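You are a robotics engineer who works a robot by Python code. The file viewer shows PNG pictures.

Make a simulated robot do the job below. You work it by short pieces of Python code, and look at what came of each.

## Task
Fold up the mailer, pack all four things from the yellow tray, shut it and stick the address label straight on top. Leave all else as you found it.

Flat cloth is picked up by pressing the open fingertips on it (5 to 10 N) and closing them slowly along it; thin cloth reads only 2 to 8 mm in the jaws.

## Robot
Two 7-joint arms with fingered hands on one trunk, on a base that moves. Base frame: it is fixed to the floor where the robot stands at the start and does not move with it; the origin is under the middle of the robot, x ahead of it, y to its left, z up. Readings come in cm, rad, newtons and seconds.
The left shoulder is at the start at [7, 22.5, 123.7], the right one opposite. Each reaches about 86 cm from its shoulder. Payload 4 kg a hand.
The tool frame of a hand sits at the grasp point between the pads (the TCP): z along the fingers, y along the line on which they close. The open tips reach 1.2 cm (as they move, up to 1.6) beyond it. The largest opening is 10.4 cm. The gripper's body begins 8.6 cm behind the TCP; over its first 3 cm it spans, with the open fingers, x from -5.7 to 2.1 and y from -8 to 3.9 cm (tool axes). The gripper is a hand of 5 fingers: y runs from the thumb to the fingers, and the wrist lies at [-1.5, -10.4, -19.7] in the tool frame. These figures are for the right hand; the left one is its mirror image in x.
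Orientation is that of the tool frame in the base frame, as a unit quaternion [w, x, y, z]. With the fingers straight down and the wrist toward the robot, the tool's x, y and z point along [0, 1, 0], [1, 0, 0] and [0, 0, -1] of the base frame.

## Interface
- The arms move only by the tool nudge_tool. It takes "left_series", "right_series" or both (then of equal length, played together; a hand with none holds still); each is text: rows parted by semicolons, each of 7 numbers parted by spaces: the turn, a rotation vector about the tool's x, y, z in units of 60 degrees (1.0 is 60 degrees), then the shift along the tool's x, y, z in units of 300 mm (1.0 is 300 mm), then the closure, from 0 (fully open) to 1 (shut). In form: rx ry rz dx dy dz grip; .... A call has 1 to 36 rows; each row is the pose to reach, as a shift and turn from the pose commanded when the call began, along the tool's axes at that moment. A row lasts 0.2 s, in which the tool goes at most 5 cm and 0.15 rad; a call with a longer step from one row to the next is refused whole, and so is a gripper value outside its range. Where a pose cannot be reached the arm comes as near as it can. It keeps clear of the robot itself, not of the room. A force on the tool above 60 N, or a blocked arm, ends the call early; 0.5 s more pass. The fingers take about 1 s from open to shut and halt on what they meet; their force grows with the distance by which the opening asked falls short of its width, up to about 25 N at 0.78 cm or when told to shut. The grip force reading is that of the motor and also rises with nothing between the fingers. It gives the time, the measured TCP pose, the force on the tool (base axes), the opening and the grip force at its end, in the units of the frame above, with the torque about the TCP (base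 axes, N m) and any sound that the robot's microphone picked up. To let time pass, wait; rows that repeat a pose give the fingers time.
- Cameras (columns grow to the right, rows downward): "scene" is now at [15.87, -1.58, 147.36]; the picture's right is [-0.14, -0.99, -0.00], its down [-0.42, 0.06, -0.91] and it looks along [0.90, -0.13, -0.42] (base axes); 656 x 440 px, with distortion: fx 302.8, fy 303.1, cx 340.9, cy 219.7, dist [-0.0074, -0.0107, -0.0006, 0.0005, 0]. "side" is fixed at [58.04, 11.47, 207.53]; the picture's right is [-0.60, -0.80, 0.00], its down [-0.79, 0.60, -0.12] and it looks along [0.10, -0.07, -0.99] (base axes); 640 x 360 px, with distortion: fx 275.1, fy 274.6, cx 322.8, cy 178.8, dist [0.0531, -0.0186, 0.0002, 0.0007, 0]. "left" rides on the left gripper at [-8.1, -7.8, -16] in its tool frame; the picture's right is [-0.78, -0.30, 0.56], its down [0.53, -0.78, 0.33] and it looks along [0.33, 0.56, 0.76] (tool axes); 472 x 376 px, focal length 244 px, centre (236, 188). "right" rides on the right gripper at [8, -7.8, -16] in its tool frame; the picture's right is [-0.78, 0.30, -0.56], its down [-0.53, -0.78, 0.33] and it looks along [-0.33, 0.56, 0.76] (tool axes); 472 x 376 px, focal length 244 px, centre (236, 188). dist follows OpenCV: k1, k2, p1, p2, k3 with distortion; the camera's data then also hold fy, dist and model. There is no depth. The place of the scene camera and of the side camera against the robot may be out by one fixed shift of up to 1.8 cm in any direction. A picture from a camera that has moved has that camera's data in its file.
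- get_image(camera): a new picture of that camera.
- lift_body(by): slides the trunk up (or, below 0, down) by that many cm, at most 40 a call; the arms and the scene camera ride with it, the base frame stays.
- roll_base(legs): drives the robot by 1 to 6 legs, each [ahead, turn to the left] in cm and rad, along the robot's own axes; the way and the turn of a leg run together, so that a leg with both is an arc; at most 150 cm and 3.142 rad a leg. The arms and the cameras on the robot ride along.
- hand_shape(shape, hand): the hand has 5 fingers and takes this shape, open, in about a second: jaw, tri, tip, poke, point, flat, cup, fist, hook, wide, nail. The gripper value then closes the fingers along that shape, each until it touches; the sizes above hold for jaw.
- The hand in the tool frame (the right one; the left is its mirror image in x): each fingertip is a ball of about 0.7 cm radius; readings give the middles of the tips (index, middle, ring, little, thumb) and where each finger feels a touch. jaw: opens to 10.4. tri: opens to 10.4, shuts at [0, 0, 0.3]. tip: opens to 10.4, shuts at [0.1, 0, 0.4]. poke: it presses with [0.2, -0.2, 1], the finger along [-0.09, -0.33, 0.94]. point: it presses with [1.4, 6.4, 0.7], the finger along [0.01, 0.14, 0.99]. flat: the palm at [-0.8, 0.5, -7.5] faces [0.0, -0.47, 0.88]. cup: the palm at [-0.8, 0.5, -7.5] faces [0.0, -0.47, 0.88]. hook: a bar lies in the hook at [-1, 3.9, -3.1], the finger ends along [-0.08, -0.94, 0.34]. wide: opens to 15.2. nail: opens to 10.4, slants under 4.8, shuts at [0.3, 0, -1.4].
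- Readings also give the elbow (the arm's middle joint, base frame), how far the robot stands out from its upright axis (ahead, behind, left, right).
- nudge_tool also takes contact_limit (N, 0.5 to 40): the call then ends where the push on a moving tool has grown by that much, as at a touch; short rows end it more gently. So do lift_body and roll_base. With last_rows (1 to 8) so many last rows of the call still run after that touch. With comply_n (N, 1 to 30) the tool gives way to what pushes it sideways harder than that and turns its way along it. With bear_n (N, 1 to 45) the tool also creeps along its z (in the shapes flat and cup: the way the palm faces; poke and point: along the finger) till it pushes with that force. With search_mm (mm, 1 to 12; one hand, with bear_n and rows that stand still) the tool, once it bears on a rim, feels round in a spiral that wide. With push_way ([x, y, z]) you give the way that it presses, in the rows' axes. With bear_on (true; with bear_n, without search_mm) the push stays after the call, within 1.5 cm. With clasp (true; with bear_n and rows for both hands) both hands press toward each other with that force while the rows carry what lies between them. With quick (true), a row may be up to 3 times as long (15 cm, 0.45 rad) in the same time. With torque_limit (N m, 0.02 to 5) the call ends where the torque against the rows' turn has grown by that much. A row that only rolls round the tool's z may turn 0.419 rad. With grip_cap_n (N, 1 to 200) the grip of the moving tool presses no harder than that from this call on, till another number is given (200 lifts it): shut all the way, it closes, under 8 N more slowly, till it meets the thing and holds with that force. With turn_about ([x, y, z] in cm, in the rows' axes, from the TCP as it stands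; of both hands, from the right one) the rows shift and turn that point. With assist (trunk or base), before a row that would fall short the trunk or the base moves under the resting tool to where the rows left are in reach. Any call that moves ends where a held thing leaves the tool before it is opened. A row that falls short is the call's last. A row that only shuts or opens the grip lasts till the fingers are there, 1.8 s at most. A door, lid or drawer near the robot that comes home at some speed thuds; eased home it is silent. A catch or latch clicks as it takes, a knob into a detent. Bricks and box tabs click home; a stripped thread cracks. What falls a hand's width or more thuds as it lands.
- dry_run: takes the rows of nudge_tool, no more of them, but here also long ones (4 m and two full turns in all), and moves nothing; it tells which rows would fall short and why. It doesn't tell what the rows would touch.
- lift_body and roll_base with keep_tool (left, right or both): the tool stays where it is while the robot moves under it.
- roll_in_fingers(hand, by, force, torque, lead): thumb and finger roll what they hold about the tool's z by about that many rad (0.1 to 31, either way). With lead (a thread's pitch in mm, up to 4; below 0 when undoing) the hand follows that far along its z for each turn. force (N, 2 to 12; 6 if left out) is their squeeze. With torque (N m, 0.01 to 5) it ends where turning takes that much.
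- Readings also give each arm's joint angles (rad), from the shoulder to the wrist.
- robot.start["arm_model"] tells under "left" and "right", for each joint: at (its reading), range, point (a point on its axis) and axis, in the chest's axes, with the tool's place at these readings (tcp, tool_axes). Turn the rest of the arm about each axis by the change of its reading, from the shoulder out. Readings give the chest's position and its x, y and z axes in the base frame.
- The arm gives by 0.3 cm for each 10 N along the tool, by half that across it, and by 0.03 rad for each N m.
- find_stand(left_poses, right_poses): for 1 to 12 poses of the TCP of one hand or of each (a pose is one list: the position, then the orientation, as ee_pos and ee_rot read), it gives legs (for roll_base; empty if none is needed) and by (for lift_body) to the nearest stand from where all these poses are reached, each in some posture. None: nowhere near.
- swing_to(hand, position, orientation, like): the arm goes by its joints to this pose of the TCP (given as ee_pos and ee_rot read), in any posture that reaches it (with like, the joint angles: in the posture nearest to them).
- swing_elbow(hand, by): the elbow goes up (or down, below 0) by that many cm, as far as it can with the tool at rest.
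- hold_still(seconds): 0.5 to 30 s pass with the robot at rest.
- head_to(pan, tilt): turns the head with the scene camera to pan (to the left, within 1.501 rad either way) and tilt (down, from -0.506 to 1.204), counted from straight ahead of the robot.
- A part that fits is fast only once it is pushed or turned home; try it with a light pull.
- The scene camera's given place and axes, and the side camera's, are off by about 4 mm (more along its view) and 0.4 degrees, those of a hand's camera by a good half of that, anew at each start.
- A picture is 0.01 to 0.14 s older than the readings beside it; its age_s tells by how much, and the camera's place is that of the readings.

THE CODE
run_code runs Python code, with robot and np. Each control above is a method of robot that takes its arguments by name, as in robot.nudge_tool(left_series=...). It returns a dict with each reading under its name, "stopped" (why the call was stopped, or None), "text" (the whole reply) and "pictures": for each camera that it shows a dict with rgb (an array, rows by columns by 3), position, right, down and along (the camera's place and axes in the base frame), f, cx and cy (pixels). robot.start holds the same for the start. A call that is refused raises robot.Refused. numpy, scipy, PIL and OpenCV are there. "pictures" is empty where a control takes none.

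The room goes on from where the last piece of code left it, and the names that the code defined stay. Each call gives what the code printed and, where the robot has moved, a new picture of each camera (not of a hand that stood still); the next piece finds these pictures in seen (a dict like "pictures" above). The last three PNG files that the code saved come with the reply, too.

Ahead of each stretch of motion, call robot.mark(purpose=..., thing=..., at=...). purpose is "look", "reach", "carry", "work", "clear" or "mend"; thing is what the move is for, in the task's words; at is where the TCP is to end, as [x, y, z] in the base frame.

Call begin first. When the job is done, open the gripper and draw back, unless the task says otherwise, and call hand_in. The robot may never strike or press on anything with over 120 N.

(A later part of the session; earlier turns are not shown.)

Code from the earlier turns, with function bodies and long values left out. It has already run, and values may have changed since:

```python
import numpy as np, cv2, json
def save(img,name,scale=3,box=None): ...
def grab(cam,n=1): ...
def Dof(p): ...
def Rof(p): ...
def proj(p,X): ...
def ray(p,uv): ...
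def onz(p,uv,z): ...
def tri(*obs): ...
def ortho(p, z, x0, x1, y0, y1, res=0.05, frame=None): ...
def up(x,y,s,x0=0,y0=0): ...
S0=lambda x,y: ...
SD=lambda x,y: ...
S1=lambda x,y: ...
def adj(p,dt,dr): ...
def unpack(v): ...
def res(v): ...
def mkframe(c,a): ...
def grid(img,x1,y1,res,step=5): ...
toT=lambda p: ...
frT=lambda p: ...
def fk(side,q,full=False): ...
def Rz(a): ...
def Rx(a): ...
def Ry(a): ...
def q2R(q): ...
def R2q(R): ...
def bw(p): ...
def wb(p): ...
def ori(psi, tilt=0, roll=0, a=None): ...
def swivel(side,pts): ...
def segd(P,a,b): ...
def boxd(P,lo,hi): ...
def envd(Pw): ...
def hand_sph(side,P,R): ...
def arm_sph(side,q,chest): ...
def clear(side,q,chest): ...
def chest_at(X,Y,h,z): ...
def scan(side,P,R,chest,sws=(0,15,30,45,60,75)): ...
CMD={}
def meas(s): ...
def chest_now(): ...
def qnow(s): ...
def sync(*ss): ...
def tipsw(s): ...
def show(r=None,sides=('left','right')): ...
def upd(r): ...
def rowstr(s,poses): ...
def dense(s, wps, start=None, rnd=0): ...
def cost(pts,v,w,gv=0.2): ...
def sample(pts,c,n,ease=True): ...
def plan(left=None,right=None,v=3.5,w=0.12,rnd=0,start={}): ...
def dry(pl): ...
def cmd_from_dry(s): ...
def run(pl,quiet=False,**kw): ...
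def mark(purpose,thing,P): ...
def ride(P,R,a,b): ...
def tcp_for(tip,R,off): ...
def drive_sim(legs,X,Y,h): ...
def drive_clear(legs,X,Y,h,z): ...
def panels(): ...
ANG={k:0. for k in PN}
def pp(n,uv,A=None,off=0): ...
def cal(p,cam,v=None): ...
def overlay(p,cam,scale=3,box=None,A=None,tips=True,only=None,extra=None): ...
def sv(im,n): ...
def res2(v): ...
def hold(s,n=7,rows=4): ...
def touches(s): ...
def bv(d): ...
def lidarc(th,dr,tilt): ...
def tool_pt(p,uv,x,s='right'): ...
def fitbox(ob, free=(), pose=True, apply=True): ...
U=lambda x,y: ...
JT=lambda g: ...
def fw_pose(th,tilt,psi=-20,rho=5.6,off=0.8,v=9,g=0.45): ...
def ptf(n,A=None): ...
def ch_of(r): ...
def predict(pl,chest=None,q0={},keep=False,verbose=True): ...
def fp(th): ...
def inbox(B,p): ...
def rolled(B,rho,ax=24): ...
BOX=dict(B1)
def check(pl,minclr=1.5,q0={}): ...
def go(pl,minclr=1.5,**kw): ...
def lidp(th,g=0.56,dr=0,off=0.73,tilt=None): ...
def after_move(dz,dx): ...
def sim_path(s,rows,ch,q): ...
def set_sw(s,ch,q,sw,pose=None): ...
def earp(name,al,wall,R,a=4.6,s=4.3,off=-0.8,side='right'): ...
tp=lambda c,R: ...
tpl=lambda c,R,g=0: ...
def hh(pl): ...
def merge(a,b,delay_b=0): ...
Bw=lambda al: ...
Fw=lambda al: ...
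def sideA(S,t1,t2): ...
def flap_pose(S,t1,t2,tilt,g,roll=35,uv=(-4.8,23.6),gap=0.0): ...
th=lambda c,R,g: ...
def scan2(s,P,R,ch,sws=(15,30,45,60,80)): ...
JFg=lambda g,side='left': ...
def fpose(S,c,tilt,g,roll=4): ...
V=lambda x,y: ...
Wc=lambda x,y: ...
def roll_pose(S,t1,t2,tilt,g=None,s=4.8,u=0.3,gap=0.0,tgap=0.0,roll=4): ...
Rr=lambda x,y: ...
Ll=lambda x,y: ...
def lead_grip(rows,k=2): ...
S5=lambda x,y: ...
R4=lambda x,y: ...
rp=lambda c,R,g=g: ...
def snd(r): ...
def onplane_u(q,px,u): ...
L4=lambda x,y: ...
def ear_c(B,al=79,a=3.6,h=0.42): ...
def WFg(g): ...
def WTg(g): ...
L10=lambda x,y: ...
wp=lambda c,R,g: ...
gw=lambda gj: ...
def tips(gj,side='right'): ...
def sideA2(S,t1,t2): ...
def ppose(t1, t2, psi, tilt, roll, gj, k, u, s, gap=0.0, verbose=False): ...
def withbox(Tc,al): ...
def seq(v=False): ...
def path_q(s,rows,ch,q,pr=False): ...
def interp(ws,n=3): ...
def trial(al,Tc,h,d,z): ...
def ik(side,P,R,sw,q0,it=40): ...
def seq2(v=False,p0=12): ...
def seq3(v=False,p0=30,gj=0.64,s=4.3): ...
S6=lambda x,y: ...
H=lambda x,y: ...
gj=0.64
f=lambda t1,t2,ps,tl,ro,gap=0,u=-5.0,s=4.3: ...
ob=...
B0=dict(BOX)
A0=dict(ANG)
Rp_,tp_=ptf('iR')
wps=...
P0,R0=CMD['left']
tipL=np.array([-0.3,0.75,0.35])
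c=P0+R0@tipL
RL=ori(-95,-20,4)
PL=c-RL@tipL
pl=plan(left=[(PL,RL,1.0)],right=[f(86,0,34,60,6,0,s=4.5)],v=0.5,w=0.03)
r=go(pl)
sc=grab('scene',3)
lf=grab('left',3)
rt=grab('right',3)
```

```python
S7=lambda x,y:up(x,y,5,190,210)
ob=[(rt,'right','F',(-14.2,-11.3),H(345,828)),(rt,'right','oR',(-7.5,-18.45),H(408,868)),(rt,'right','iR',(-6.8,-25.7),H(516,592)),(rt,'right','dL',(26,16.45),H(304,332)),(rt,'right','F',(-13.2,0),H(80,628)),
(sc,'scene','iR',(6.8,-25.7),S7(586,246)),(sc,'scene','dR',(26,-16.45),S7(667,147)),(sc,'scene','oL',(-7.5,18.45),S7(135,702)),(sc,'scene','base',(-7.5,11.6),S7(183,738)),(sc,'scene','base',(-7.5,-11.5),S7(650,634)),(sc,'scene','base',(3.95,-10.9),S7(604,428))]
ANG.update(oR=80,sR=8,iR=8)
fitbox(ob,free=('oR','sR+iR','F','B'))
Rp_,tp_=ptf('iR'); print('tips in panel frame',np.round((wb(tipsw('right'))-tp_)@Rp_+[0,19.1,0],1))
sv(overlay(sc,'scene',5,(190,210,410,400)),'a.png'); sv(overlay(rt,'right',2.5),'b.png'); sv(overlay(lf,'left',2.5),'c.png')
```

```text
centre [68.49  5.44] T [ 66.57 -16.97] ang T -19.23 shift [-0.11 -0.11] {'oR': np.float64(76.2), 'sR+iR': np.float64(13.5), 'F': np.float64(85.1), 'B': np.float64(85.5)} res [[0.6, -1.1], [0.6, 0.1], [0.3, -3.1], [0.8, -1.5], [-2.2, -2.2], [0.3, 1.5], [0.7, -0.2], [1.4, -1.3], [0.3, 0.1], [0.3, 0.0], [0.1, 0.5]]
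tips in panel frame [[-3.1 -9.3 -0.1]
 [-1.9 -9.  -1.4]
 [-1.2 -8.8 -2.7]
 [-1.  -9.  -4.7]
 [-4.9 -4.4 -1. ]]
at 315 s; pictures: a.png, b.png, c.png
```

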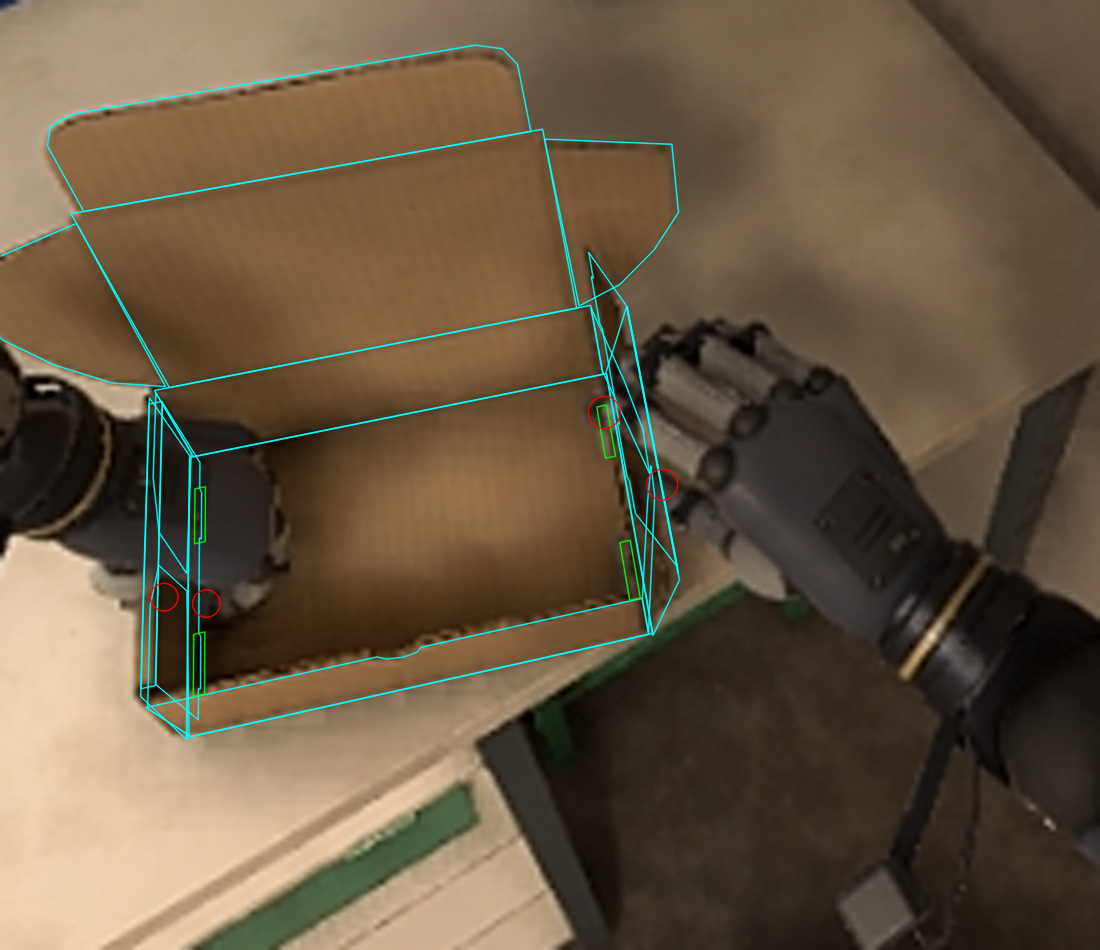

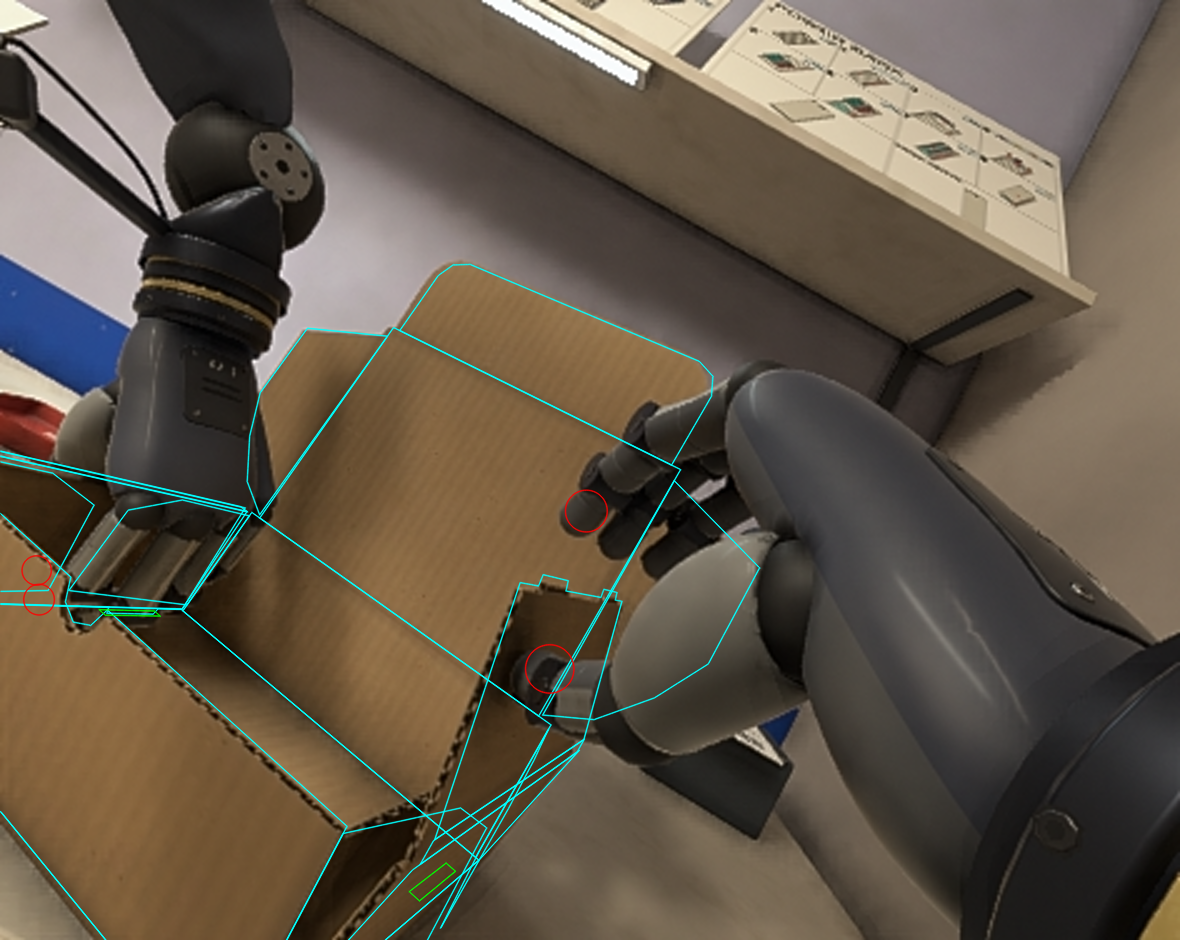

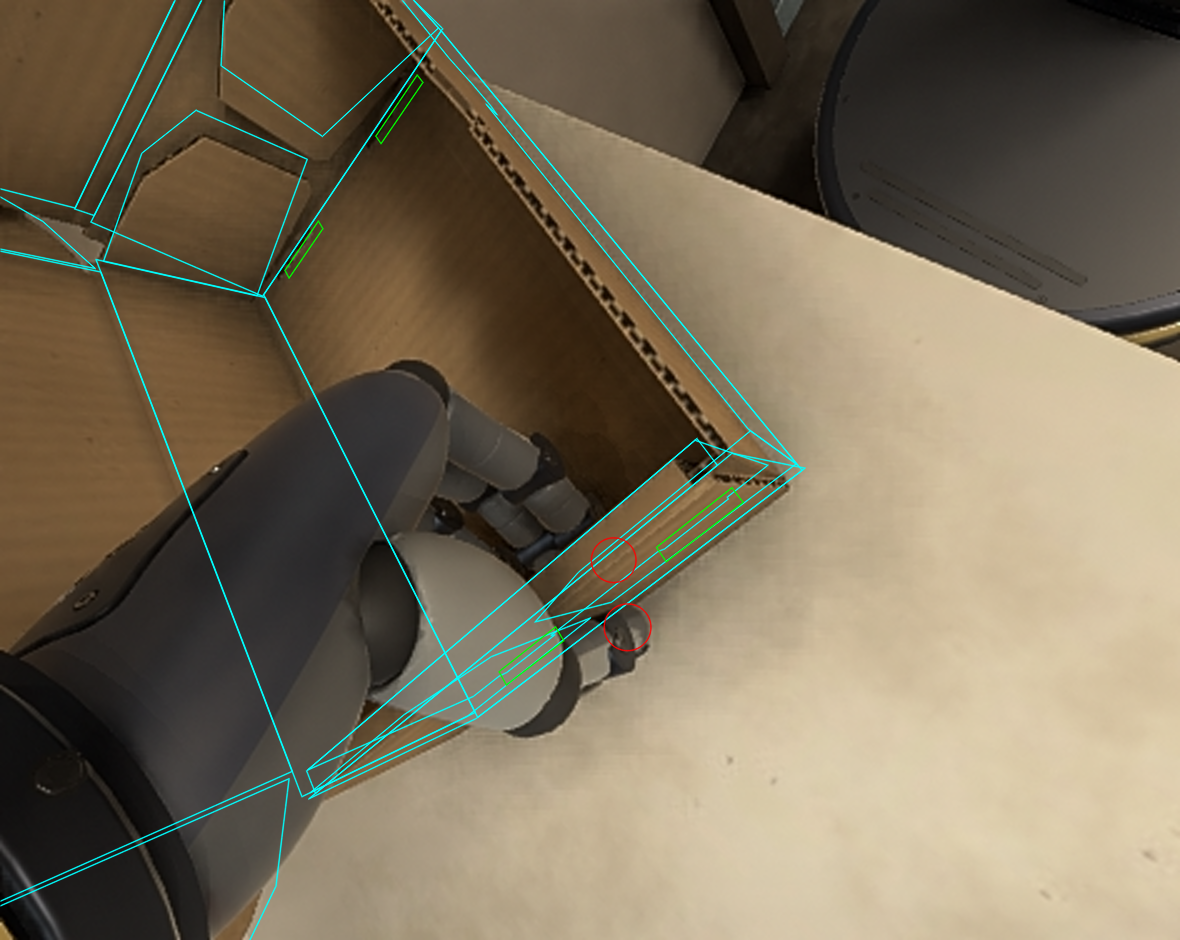

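```python
f=lambda t1,t2,ps,tl,ro,gap=0,u=-5.0,s=4.3,v=False:ppose(t1,t2,ps,tl,ro,gj,4,u,s,gap,v)
V=True
wps=[f(89,8,33,55,6,0.1,s=4.4,v=V),f(90,22,32,45,6,0.1,s=4.4,v=V),f(90,36,30,34,6,0.1,s=4.35,v=V),f(90,50,27,24,6,0.1,s=4.3,v=V),f(90,64,24,13,6,0.1,s=4.3,v=V),f(90,76,22,3,6,0.1,s=4.3,v=V)]
pl=plan(right=wps,v=1.4,w=0.085,rnd=0.3)
hh(pl); q=predict(pl)
nxt=[ppose(90,77,44,2,5,0.58,1,0.2,5.1,0,V),ppose(90,82,66,10,1,0.44,1,0.2,5.1,0,V),ppose(90,100,72,10,-2,0.42,1,0.2,5.1,0,V),ppose(90,120,78,4,-4,0.47,1,0.2,5.1,0,V),ppose(90,178,82,0,-4,0.92,1,0.2,4.8,0,V)]
rows=interp([wps[-1]]+nxt,3); predict({'right':rows},q0=q)
for sw in (30,15,0): predict({'right':rows},q0={'right':set_sw('right',chest_now(),q['right'],sw,wps[-1])})
check(pl)
```

```text
(89,8) TCP [ -3.9 -11.3  14.5] u [-2.8 -1.7 -0.9 -0.9 -5. ] s [8.9 8.6 8.7 9.2 4.4] d [-1.5 -0.2  1.3  3.3  0.1] | thumb on outer: h 12.1 gap -0.6
(90,22) TCP [-3.5 -9.7 14.2] u [-2.2 -1.1 -0.3 -0.2 -5. ] s [8.7 8.1 7.8 7.9 4.4] d [-0.8  0.4  1.8  3.9  0.1] | thumb on outer: h 12.0 gap -1.8
(90,36) TCP [-3.2 -8.4 13.4] u [-1.5 -0.6  0.2  0.4 -5. ] s [8.3 7.3 6.7 6.5 4.4] d [-0.4  0.6  2.   4.   0.1] | thumb on outer: h 11.6 gap -2.9
(90,50) TCP [-2.9 -7.4 12.4] u [-1.  -0.2  0.6  0.9 -5. ] s [7.7 6.5 5.5 5.  4.3] d [-0.   0.7  1.9  3.9  0.1] | thumb on outer: h 11.0 gap -3.8
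(90,64) TCP [-2.7 -6.6 11.1] u [-0.6  0.2  0.9  1.3 -5. ] s [7.2 5.7 4.5 3.6 4.3] d [-0.   0.5  1.3  3.2  0.1] | thumb on outer: h 10.2 gap -4.7
(90,76) TCP [-2.5 -6.1  9.8] u [-0.4  0.3  1.   1.6 -5. ] s [6.8 5.2 3.8 2.6 4.3] d [-0.3 -0.1  0.5  2.1  0.1] | thumb on outer: h 9.3 gap -5.2
 hand-hand (10.7, 13, (np.int64(9), np.int64(12)))
 pred right 14 rows clr (8.3, 'wall', 7) jmargin (0.57, 2, 0) ikerr 0.001 sw 15 [ 0.03  0.21 -0.63  1.8  -0.08 -1.05  0.57]
(90,77) TCP [-2.6 -7.5  9.8] u [-1.   0.2  1.4  2.5 -4.8] s [6.3 5.1 4.  3.2 1.9] d [-0.1  0.   0.5  2.1  0.8] | thumb on outer: h 9.4 gap -2.8
(90,82) TCP [-2.3 -8.9  8.8] u [-1.4  0.2  1.7  3.  -3.7] s [ 5.8  5.1  4.5  3.8 -1.2] d [-0.   0.   0.5  2.1 -0.2] | thumb on outer: h 7.8 gap -0.1
(90,100) TCP [-2. -9.  7.] u [-1.4  0.2  1.8  3.  -3.1] s [ 5.6  5.1  4.5  3.5 -1.3] d [ 0.1 -0.   0.4  1.8 -2.3] | thumb on outer: h 6.0 gap 0.2
(90,120) TCP [-1.6 -9.2  5.5] u [-1.5  0.2  1.8  3.1 -2.3] s [ 5.4  5.1  4.6  3.4 -0.4] d [ 0.1 -0.   0.3  1.5 -3.7] | thumb on outer: h 4.9 gap 0.4
(90,178) TCP [ -1.1 -10.8   2.7] u [-1.5  0.2  1.8  3.2 -1.2] s [4.9 4.8 4.3 2.9 4.7] d [ 0.2 -0.  -0.1 -0.1 -2.2] | thumb on outer: h 2.3 gap -0.3
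 pred right 15 rows clr (2.0, 'wall', 8) jmargin (0.68, 2, 0) ikerr 0.001 sw 63 [ 0.47  0.56 -1.11  1.44  1.04 -0.66 -0.65]
 pred right 15 rows clr (-0.4, 'wall', 5) jmargin (0.71, 4, 0) ikerr 0.001 sw 81 [ 0.7   0.61 -1.48  1.44  1.11 -0.47 -0.46]
 pred right 15 rows clr (2.0, 'wall', 8) jmargin (0.68, 2, 0) ikerr 0.001 sw 63 [ 0.47  0.56 -1.11  1.44  1.04 -0.66 -0.65]
 pred right 15 rows clr (4.8, 'wall', 5) jmargin (0.51, 2, 0) ikerr 0.001 sw 47 [ 0.31  0.46 -0.82  1.44  0.95 -0.81 -0.8 ]
 pred right 14 rows clr (8.3, 'wall', 7) jm (0.57, 2, 0) ikerr 0.001 sw 15
 dry: every row is in reach
at 315 s; pictures: scene, side
```

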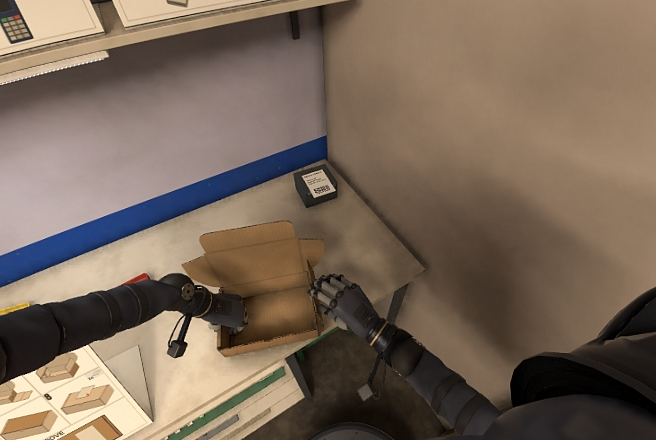

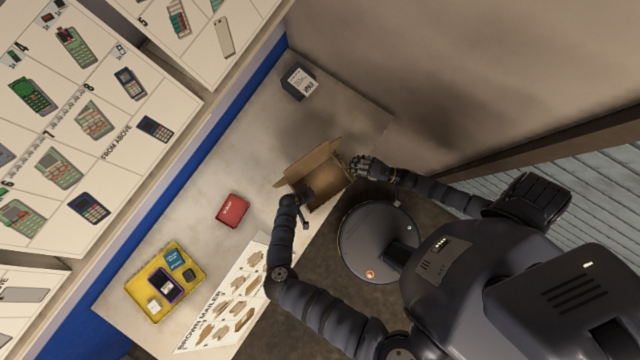

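```python
mark('work','right inner wall of the mailer',pl['right'][-1][0])
r=go(pl); snd(r); print(touches('right'),touches('left'))
ANG.update(sideA2('R',90,76))
sc=grab('scene',3); lf=grab('left',3); rt=grab('right',3); sv(overlay(sc,'scene',5,(190,210,410,400)),'a.png'); sv(overlay(rt,'right',2.5),'b.png'); sv(overlay(lf,'left',4,(0,0,280,200)),'c.png')
```

```text
pred right 14 rows clr (8.3, 'wall', 7) jm (0.57, 2, 0) ikerr 0.001 sw 15
 dry: every row is in reach
t 318.1 stopped: None chest z 144.02
   left_touch : [[-0.79, 0.52, 0.84], [1.0, 0.12, 0.28], None, None, [-0.15, -2.34, -5.06]]
   right_touch : [[0.24, 2.68, 1.17], None, None, None, None]
   right joints allow a turn about the tool's z of : [0.524, -4.014]
  left box [-0.78 10.82  1.38] err [ 0.15 -0.47  1.29] rot 0.003 F [-0.21  1.4  25.5 ] w 1.0 gf 14.8 sw 116 clr 8.8 board q [ 1.16  0.34 -2.14  1.08  1.95 -0.58 -1.35]
  right box [-2.62 -6.1   9.89] err [-0.09  0.02  0.05] rot 0.011 F [-0.2  0.2  2.5] w 3.63 gf 0.0 sw 14 clr 11.8 wall q [ 0.02  0.2  -0.63  1.81 -0.09 -1.04  0.56]
   sound: []
[([0.24, 2.68, 1.17], [-0.22, -4.72, 8.91]), None, None, None, None] [([-0.79, 0.52, 0.84], [-1.52, 10.66, 0.36]), ([1.0, 0.12, 0.28], [0.23, 10.69, 1.15]), None, None, ([-0.15, -2.34, -5.06], [-1.27, 11.54, 6.89])]
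at 318 s; pictures: scene, right, side, a.png, b.png, c.png
```

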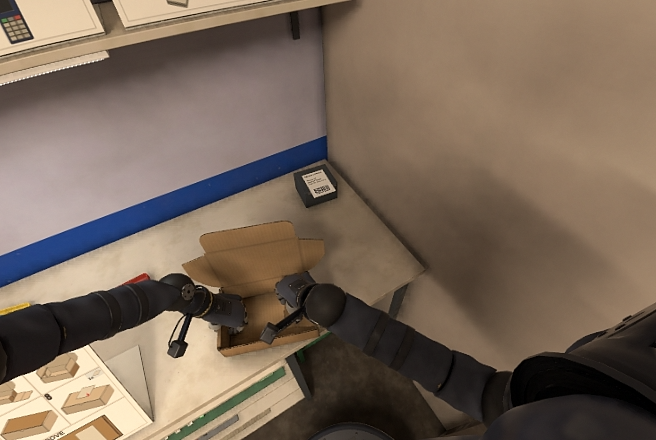

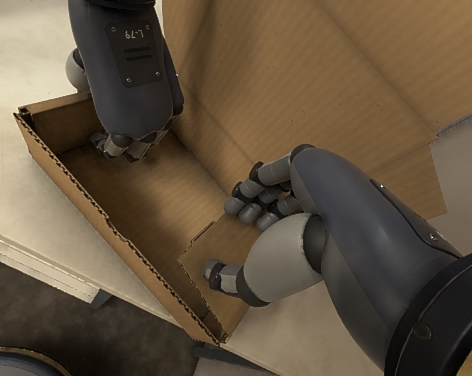

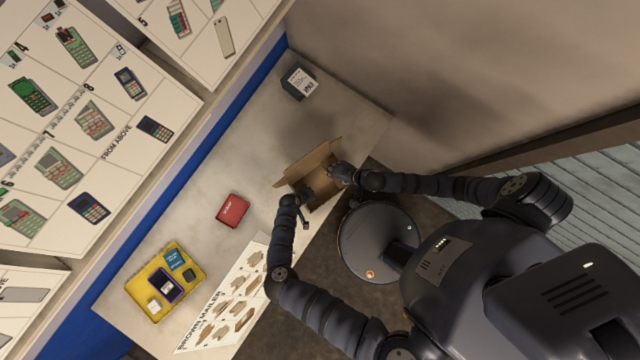

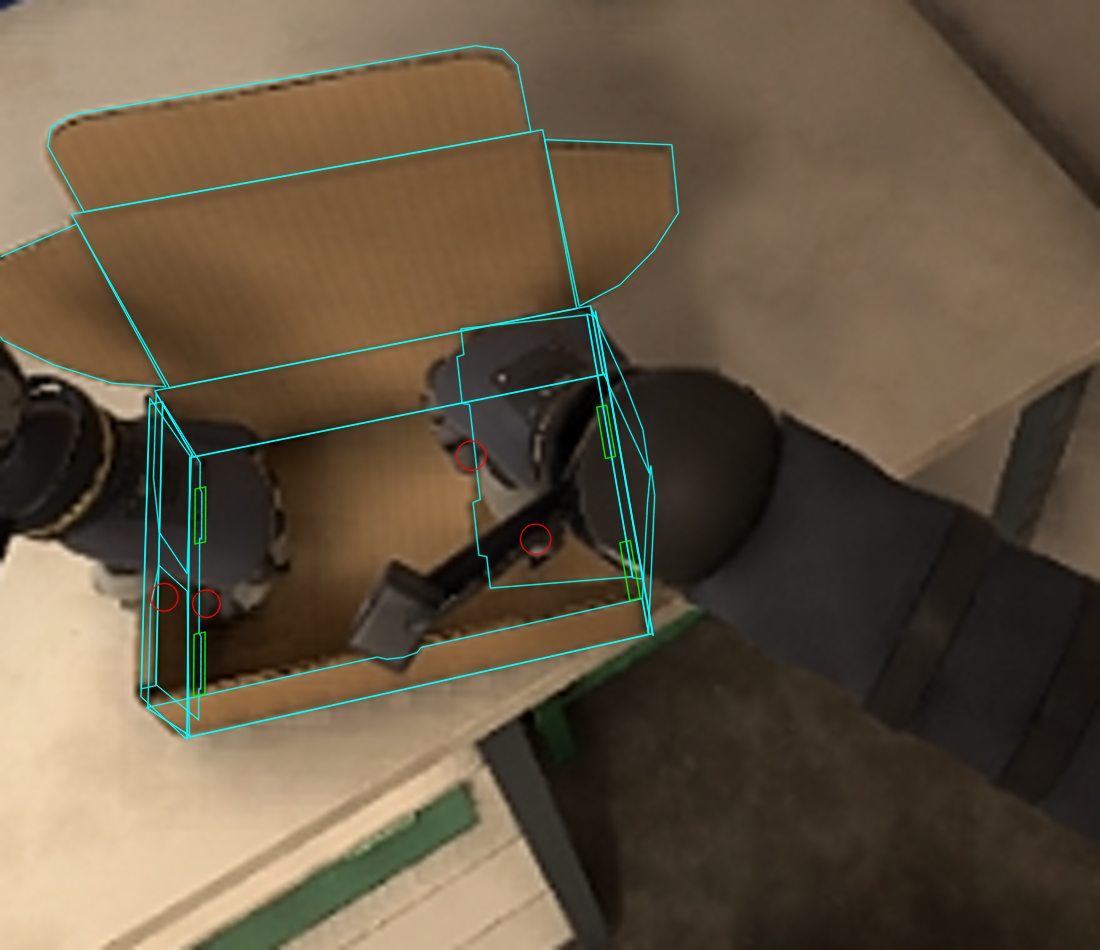

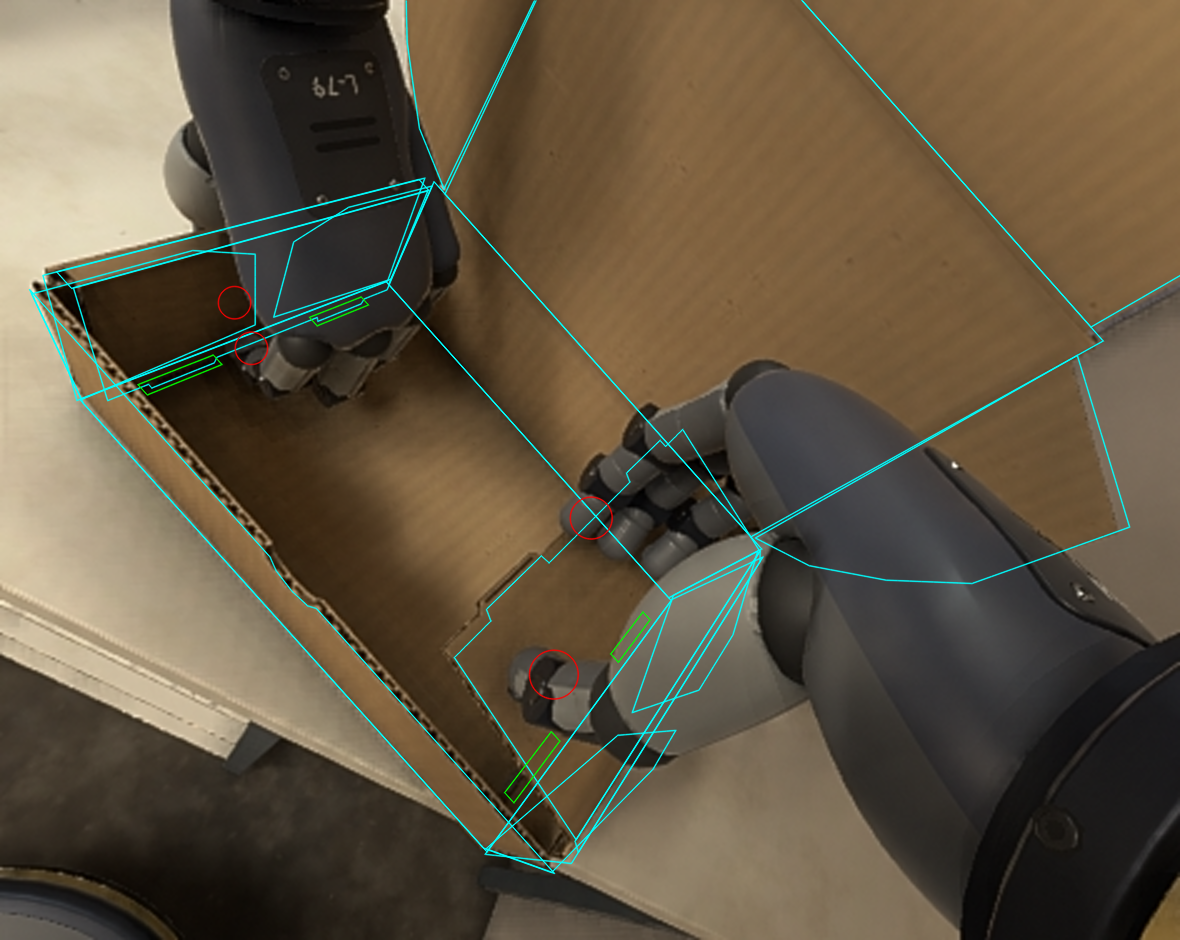

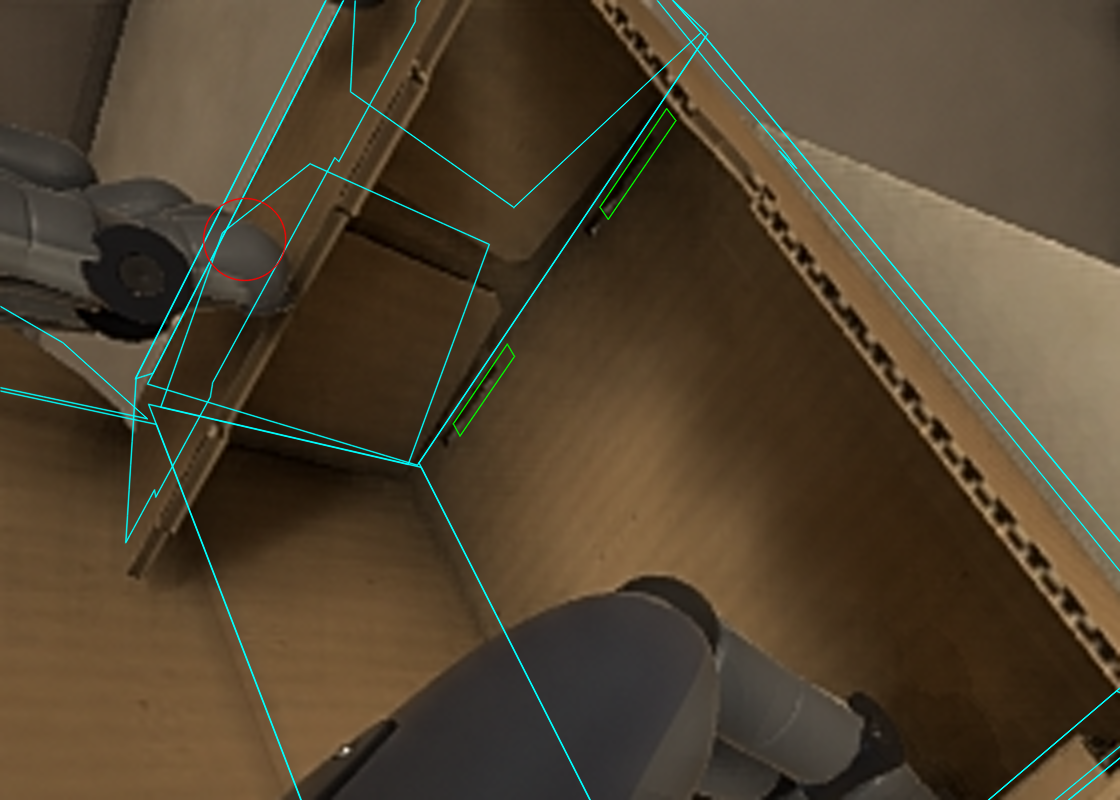

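```python
w1=[ppose(90,78,34,2,5,0.6,1,0.3,5.3,0,V),ppose(90,80,48,3,4,0.53,1,0.3,5.3,0,V),ppose(90,84,62,6,2,0.42,1,0.3,5.3,0,V)]
w2=[ppose(90,92,68,7,0,0.41,1,0.3,5.3,0,V),ppose(90,105,72,6,-2,0.42,1,0.3,5.3,0,V),ppose(90,120,76,3,-3,0.48,1,0.3,5.3,0,V),ppose(90,135,78,0,-3,0.57,1,0.3,5.2,0,V),ppose(90,150,80,-1,-3,0.68,1,0.3,5.0,0,V)]
rows=interp([(CMD['right'][0],CMD['right'][1],0)]+w1+w2,2)
path_q('right',rows,chest_now(),qnow('right'),True);
```

```text
(90,78) TCP [-2.6 -6.7  9.8] u [-0.7  0.3  1.3  2.2 -5. ] s [6.7 5.3 4.1 3.  3.1] d [-0.1 -0.   0.5  2.1  0.5] | thumb on outer: h 9.3 gap -4.0
(90,80) TCP [-2.6 -7.6  9.5] u [-1.   0.3  1.6  2.7 -4.8] s [6.4 5.3 4.3 3.4 1.3] d [-0.   0.   0.5  2.1  0.6] | thumb on outer: h 9.0 gap -2.4
(90,84) TCP [-2.4 -8.6  8.9] u [-1.2  0.3  1.8  3.1 -4.2] s [ 6.1  5.3  4.6  3.8 -0.8] d [0.  0.  0.4 2.1 0.1] | thumb on outer: h 8.1 gap -0.4
(90,92) TCP [-2.1 -8.7  8. ] u [-1.3  0.3  1.9  3.1 -3.6] s [ 5.9  5.3  4.7  3.8 -1.3] d [ 0.1 -0.   0.4  1.9 -1. ] | thumb on outer: h 7.2 gap -0.0
(90,105) TCP [-1.9 -8.8  6.7] u [-1.3  0.3  1.9  3.2 -3.1] s [ 5.8  5.3  4.7  3.6 -1.1] d [ 0.1 -0.   0.3  1.7 -2.4] | thumb on outer: h 6.0 gap 0.1
(90,120) TCP [-1.6 -8.9  5.5] u [-1.3  0.3  1.9  3.2 -2.4] s [ 5.7  5.3  4.8  3.5 -0.1] d [ 0.2 -0.   0.3  1.4 -3.4] | thumb on outer: h 4.9 gap -0.0
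(90,135) TCP [-1.4 -9.2  4.4] u [-1.4  0.3  1.9  3.3 -2. ] s [5.5 5.2 4.7 3.4 1.2] d [ 0.2  0.   0.2  1.1 -3.9] | thumb on outer: h 4.1 gap -0.1
(90,150) TCP [-1.2 -9.8  3.6] u [-1.4  0.3  1.9  3.3 -1.6] s [5.2 5.  4.5 3.1 2.6] d [ 0.2  0.   0.1  0.7 -3.9] | thumb on outer: h 3.3 gap -0.1
0 [ 0.06  0.25 -0.65  1.8   0.03 -1.03  0.47] e0.000 10.3 wall 19 [ 25. -43. 112.]
1 [ 0.1   0.31 -0.68  1.8   0.15 -1.01  0.38] e0.000 9.1 wall 24 [ 26. -45. 113.]
2 [ 0.14  0.37 -0.71  1.79  0.27 -0.96  0.28] e0.000 7.7 wall 30 [ 26. -47. 113.]
3 [ 0.18  0.43 -0.75  1.77  0.41 -0.91  0.16] e0.000 6.7 wall 36 [ 27. -49. 114.]
4 [ 0.22  0.49 -0.8   1.75  0.54 -0.82  0.02] e0.000 5.6 wall 42 [ 28. -51. 115.]
5 [ 0.27  0.55 -0.85  1.72  0.69 -0.75 -0.13] e0.000 3.9 wall 49 [ 29. -52. 116.]
6 [ 0.29  0.56 -0.88  1.69  0.74 -0.71 -0.21] e0.000 3.5 wall 51 [ 29. -53. 117.]
7 [ 0.31  0.57 -0.91  1.67  0.8  -0.68 -0.28] e0.000 3.1 wall 53 [ 30. -53. 117.]
8 [ 0.33  0.57 -0.94  1.64  0.82 -0.67 -0.33] e0.001 3.1 wall 54 [ 30. -53. 117.]
9 [ 0.35  0.56 -0.96  1.62  0.84 -0.66 -0.38] e0.001 3.2 wall 55 [ 31. -53. 117.]
10 [ 0.37  0.56 -0.98  1.59  0.87 -0.68 -0.42] e0.001 3.4 wall 55 [ 31. -53. 118.]
11 [ 0.4   0.55 -1.    1.55  0.89 -0.69 -0.46] e0.001 3.6 wall 56 [ 32. -53. 118.]
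12 [ 0.41  0.54 -1.02  1.53  0.9  -0.71 -0.48] e0.000 3.8 wall 56 [ 33. -52. 118.]
13 [ 0.43  0.52 -1.03  1.5   0.91 -0.73 -0.5 ] e0.000 4.1 wall 57 [ 33. -52. 118.]
14 [ 0.44  0.52 -1.04  1.48  0.93 -0.73 -0.53] e0.000 4.1 wall 57 [ 33. -52. 118.]
15 [ 0.45  0.52 -1.05  1.47  0.96 -0.73 -0.57] e0.000 4.1 wall 58 [ 34. -52. 118.]
at 318 s; pictures: none, as the robot has not moved
```

```python
w1=[ppose(90,78,34,2,5,0.58,1,0.3,5.3),ppose(90,80,48,3,4,0.48,1,0.3,5.3),ppose(90,84,62,5,2,0.37,1,0.3,5.3)]
w2=[ppose(90,92,68,6,0,0.37,1,0.3,5.3),ppose(90,105,72,6,-2,0.40,1,0.3,5.3),ppose(90,120,76,3,-3,0.48,1,0.3,5.3),ppose(90,135,78,0,-3,0.57,1,0.3,5.2)]
pl=plan(right=w1+w2,v=0.8,w=0.085,rnd=0.2)
hh(pl)
mark('work','right inner wall of the mailer',pl['right'][-1][0])
r=go(pl); snd(r); print(touches('right'),touches('left'),np.round(wb(tipsw('right')),1))
ANG.update(sideA2('R',90,135))
sc=grab('scene',3); lf=grab('left',3); rt=grab('right',3); sv(overlay(sc,'scene',5,(190,210,410,400)),'a.png'); sv(overlay(rt,'right',4,(60,80,340,320)),'b.png'); sv(overlay(lf,'left',4,(0,0,280,200)),'c.png')
```

```text
hand-hand (10.8, 0, (np.int64(9), np.int64(12)))
 pred right 16 rows clr (3.1, 'wall', 10) jm (0.62, 2, 0) ikerr 0.001 sw 56
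 dry: every row is in reach
t 321.8 stopped: None chest z 144.01
   left_touch : [[-0.95, 0.48, 0.76], [1.05, 0.13, 0.27], None, None, [-0.2, -2.41, -5.18]]
   right_touch : [None, [-1.54, 3.38, 1.13], None, None, [0.12, -2.44, 0.32]]
   right joints allow a turn about the tool's z of : [1.571, -2.793]
  left box [-0.78 10.82  1.38] err [ 0.15 -0.47  1.29] rot 0.005 F [ 0.59  1.2  25.4 ] w 1.0 gf 15.1 sw 116 clr 8.8 board q [ 1.16  0.34 -2.14  1.08  1.94 -0.58 -1.34]
  right box [-1.28 -9.32  4.47] err [ 0.12 -0.08  0.06] rot 0.006 F [ 0.11 -1.6   4.1 ] w 5.13 gf 17.7 sw 56 clr 4.0 wall q [ 0.43  0.53 -1.02  1.51  0.9  -0.73 -0.5 ]
   sound: []
[None, ([-1.54, 3.38, 1.13], [0.97, -6.33, 3.43]), None, None, ([0.12, -2.44, 0.32], [-1.88, -11.69, 4.14])] [([-0.95, 0.48, 0.76], [-1.68, 10.69, 0.44]), ([1.05, 0.13, 0.27], [0.28, 10.68, 1.16]), None, None, ([-0.2, -2.41, -5.18], [-1.34, 11.57, 7.02])] [[ -1.3  -5.9   4. ]
 [  0.5  -6.1   4.2]
 [  2.1  -6.7   4.6]
 [  3.4  -6.7   5.9]
 [ -1.9 -12.3   4.1]]
at 322 s; pictures: scene, right, side, a.png, b.png, c.png
```

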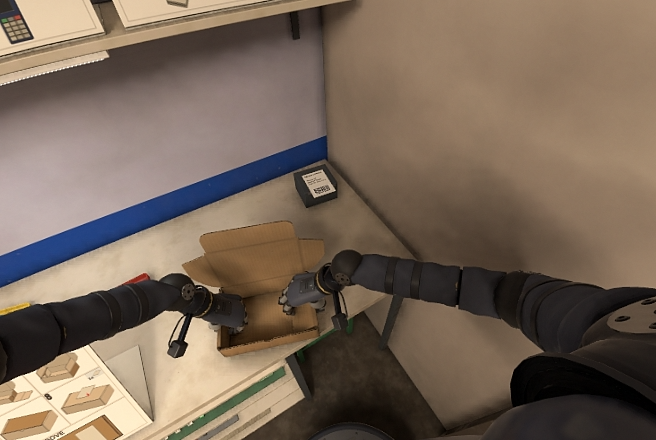

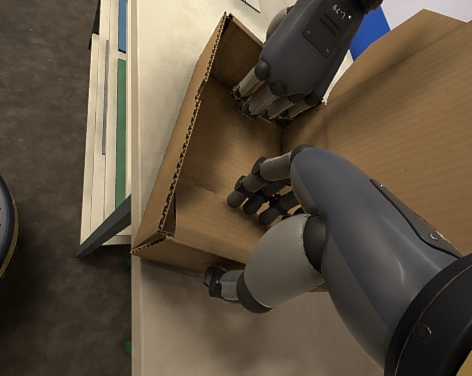

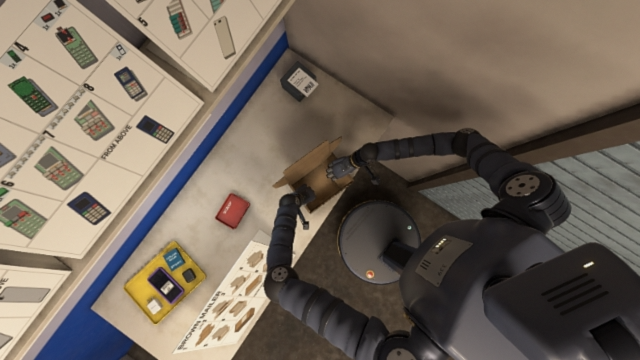

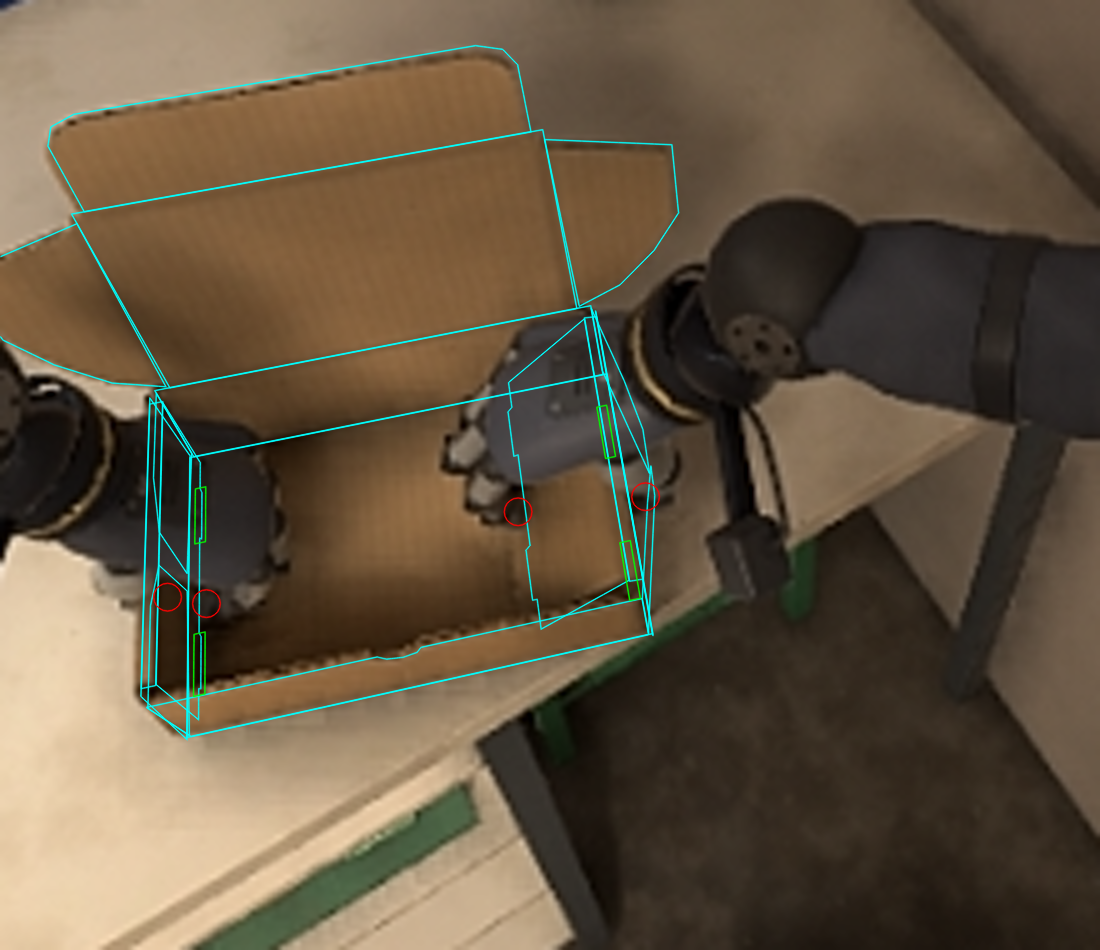

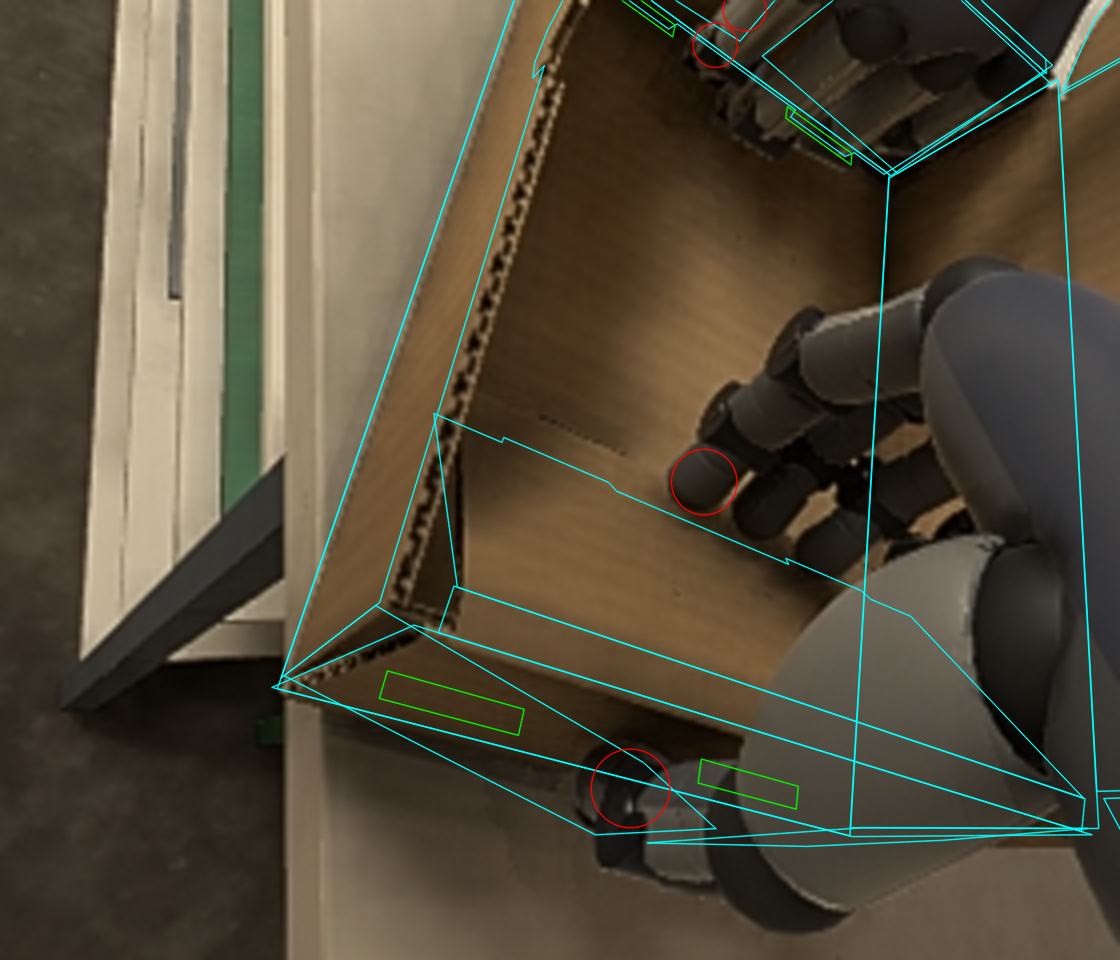

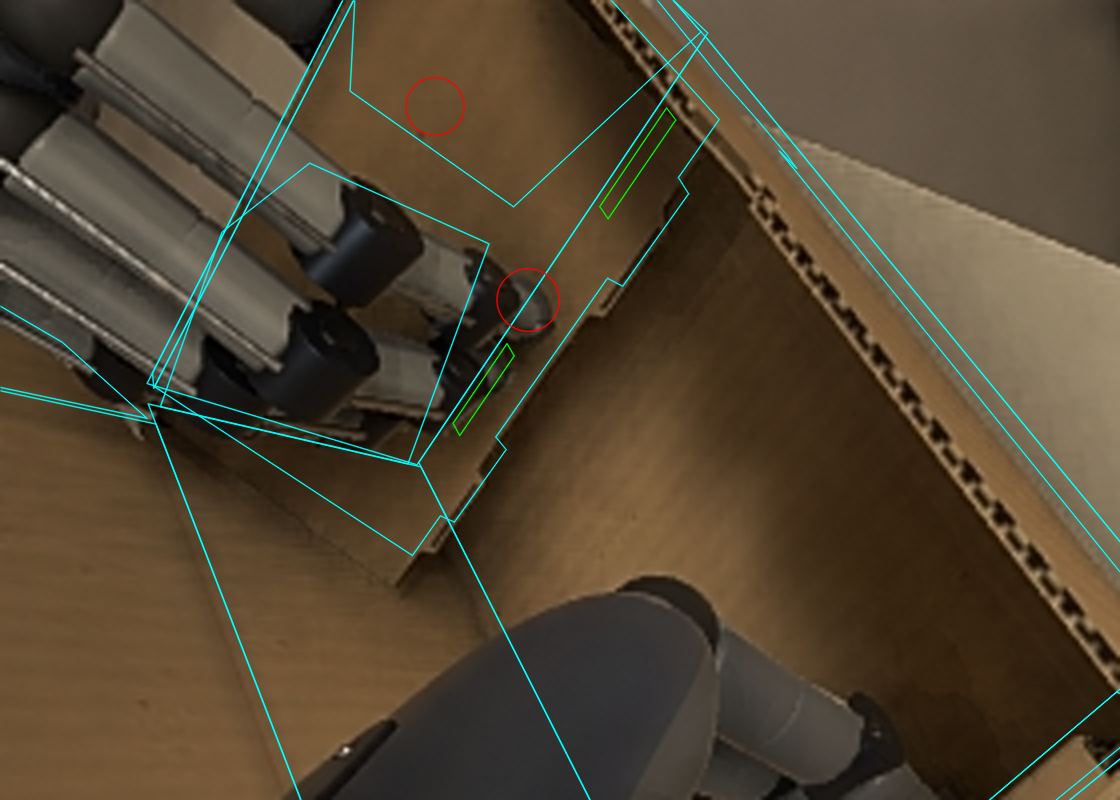

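```python
w3=[ppose(90,145,79,0,-3,0.65,1,0.3,5.3),ppose(90,155,81,-1,-3,0.73,1,0.3,5.2),ppose(90,165,83,-1,-3,0.82,1,0.3,5.0),ppose(90,176,85,0,-3,0.92,1,0.3,4.8,0,True)]
pl=plan(right=w3,v=0.3,w=0.05)
rows=pl['right']; n=len(rows); gs=[x[2] for x in rows]
# fingers lead by two rows
rows=[(CMD['right'][0],CMD['right'][1],gs[0])]+[(x[0],x[1],gs[min(i+2,n-1)] if i<n-2 else 1.0) for i,x in enumerate(rows)]+[(rows[-1][0],rows[-1][1],1.0)]*2
pl={'right':rows}
mark('work','right inner wall of the mailer',pl['right'][-1][0])
r=go(pl,grip_cap_n=20,contact_limit=12); snd(r); print(touches('right'),touches('left'),np.round(wb(tipsw('right')),1))
ANG.update(oR=90,sR=80,iR=97)
sc=grab('scene',3); lf=grab('left',3); rt=grab('right',5); sv(overlay(sc,'scene',5,(190,210,410,400)),'a.png'); save(rt['rgb'],'b.png',8,(110,170,260,300)); sv(overlay(lf,'left',4,(0,0,280,200)),'c.png')
```

```text
(90,176) TCP [ -0.9 -10.7   2.8] u [-1.4  0.3  1.9  3.3 -1. ] s [4.9 4.8 4.3 3.  4.6] d [ 0.1 -0.  -0.   0.1 -2.2] | thumb on outer: h 2.4 gap -0.4
 pred right 13 rows clr (3.7, 'wall', 10) jm (0.92, 2, 6) ikerr 0.001 sw 61
 dry: every row is in reach
t 323.1 stopped: stopped in row 4 (right hand): the force on the tool changed by as much as was asked; the commanded pose now lies on the row's line, as far along as the tool got chest z 143.91
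   left_touch : [[-0.67, 0.38, 0.62], [0.99, 0.13, 0.28], None, None, [-0.02, -0.77, 0.19]]
   right_touch : [[0.44, 0.93, 0.41], [-1.21, 1.18, 0.41], [-2.92, 1.44, 0.23], None, [0.15, -1.09, 0.11]]
   right joints allow a turn about the tool's z of : [1.571, -2.793]
   stopped in row 4 (right hand) : the force on the tool changed by as much as was asked; the commanded pose now lies on the row's line, as far along as the tool got
  left box [-0.47 11.25  1.52] err [ 0.46 -0.03  1.43] rot 0.012 F [0.75 7.61 5.2 ] w 0.9 gf 15.2 sw 115 clr 8.2 board q [ 1.16  0.36 -2.12  1.08  1.95 -0.59 -1.37]
  right box [ -1.26 -10.25   4.23] err [ 0.17 -0.34  0.02] rot 0.000 F [-1.24 -8.41  3.8 ] w 2.61 gf 18.1 sw 58 clr 3.5 wall q [ 0.43  0.54 -1.03  1.51  0.91 -0.74 -0.52]
   sound: []
[([0.44, 0.93, 0.41], [-1.49, -9.27, 3.78]), ([-1.21, 1.18, 0.41], [0.18, -9.34, 3.86]), ([-2.92, 1.44, 0.23], [1.89, -9.41, 4.13]), None, ([0.15, -1.09, 0.11], [-1.61, -11.29, 4.13])] [([-0.67, 0.38, 0.62], [-1.1, 11.14, 0.77]), ([0.99, 0.13, 0.28], [0.53, 11.12, 1.29]), None, None, ([-0.02, -0.77, 0.19], [-0.42, 12.05, 1.57])] [[ -1.4  -8.8   4.1]
 [  0.2  -8.8   4.1]
 [  1.8  -8.8   4.3]
 [  3.3  -9.1   5.6]
 [ -1.5 -11.8   4.2]]
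at 323 s; pictures: scene, right, left, side, a.png, b.png, c.png
```

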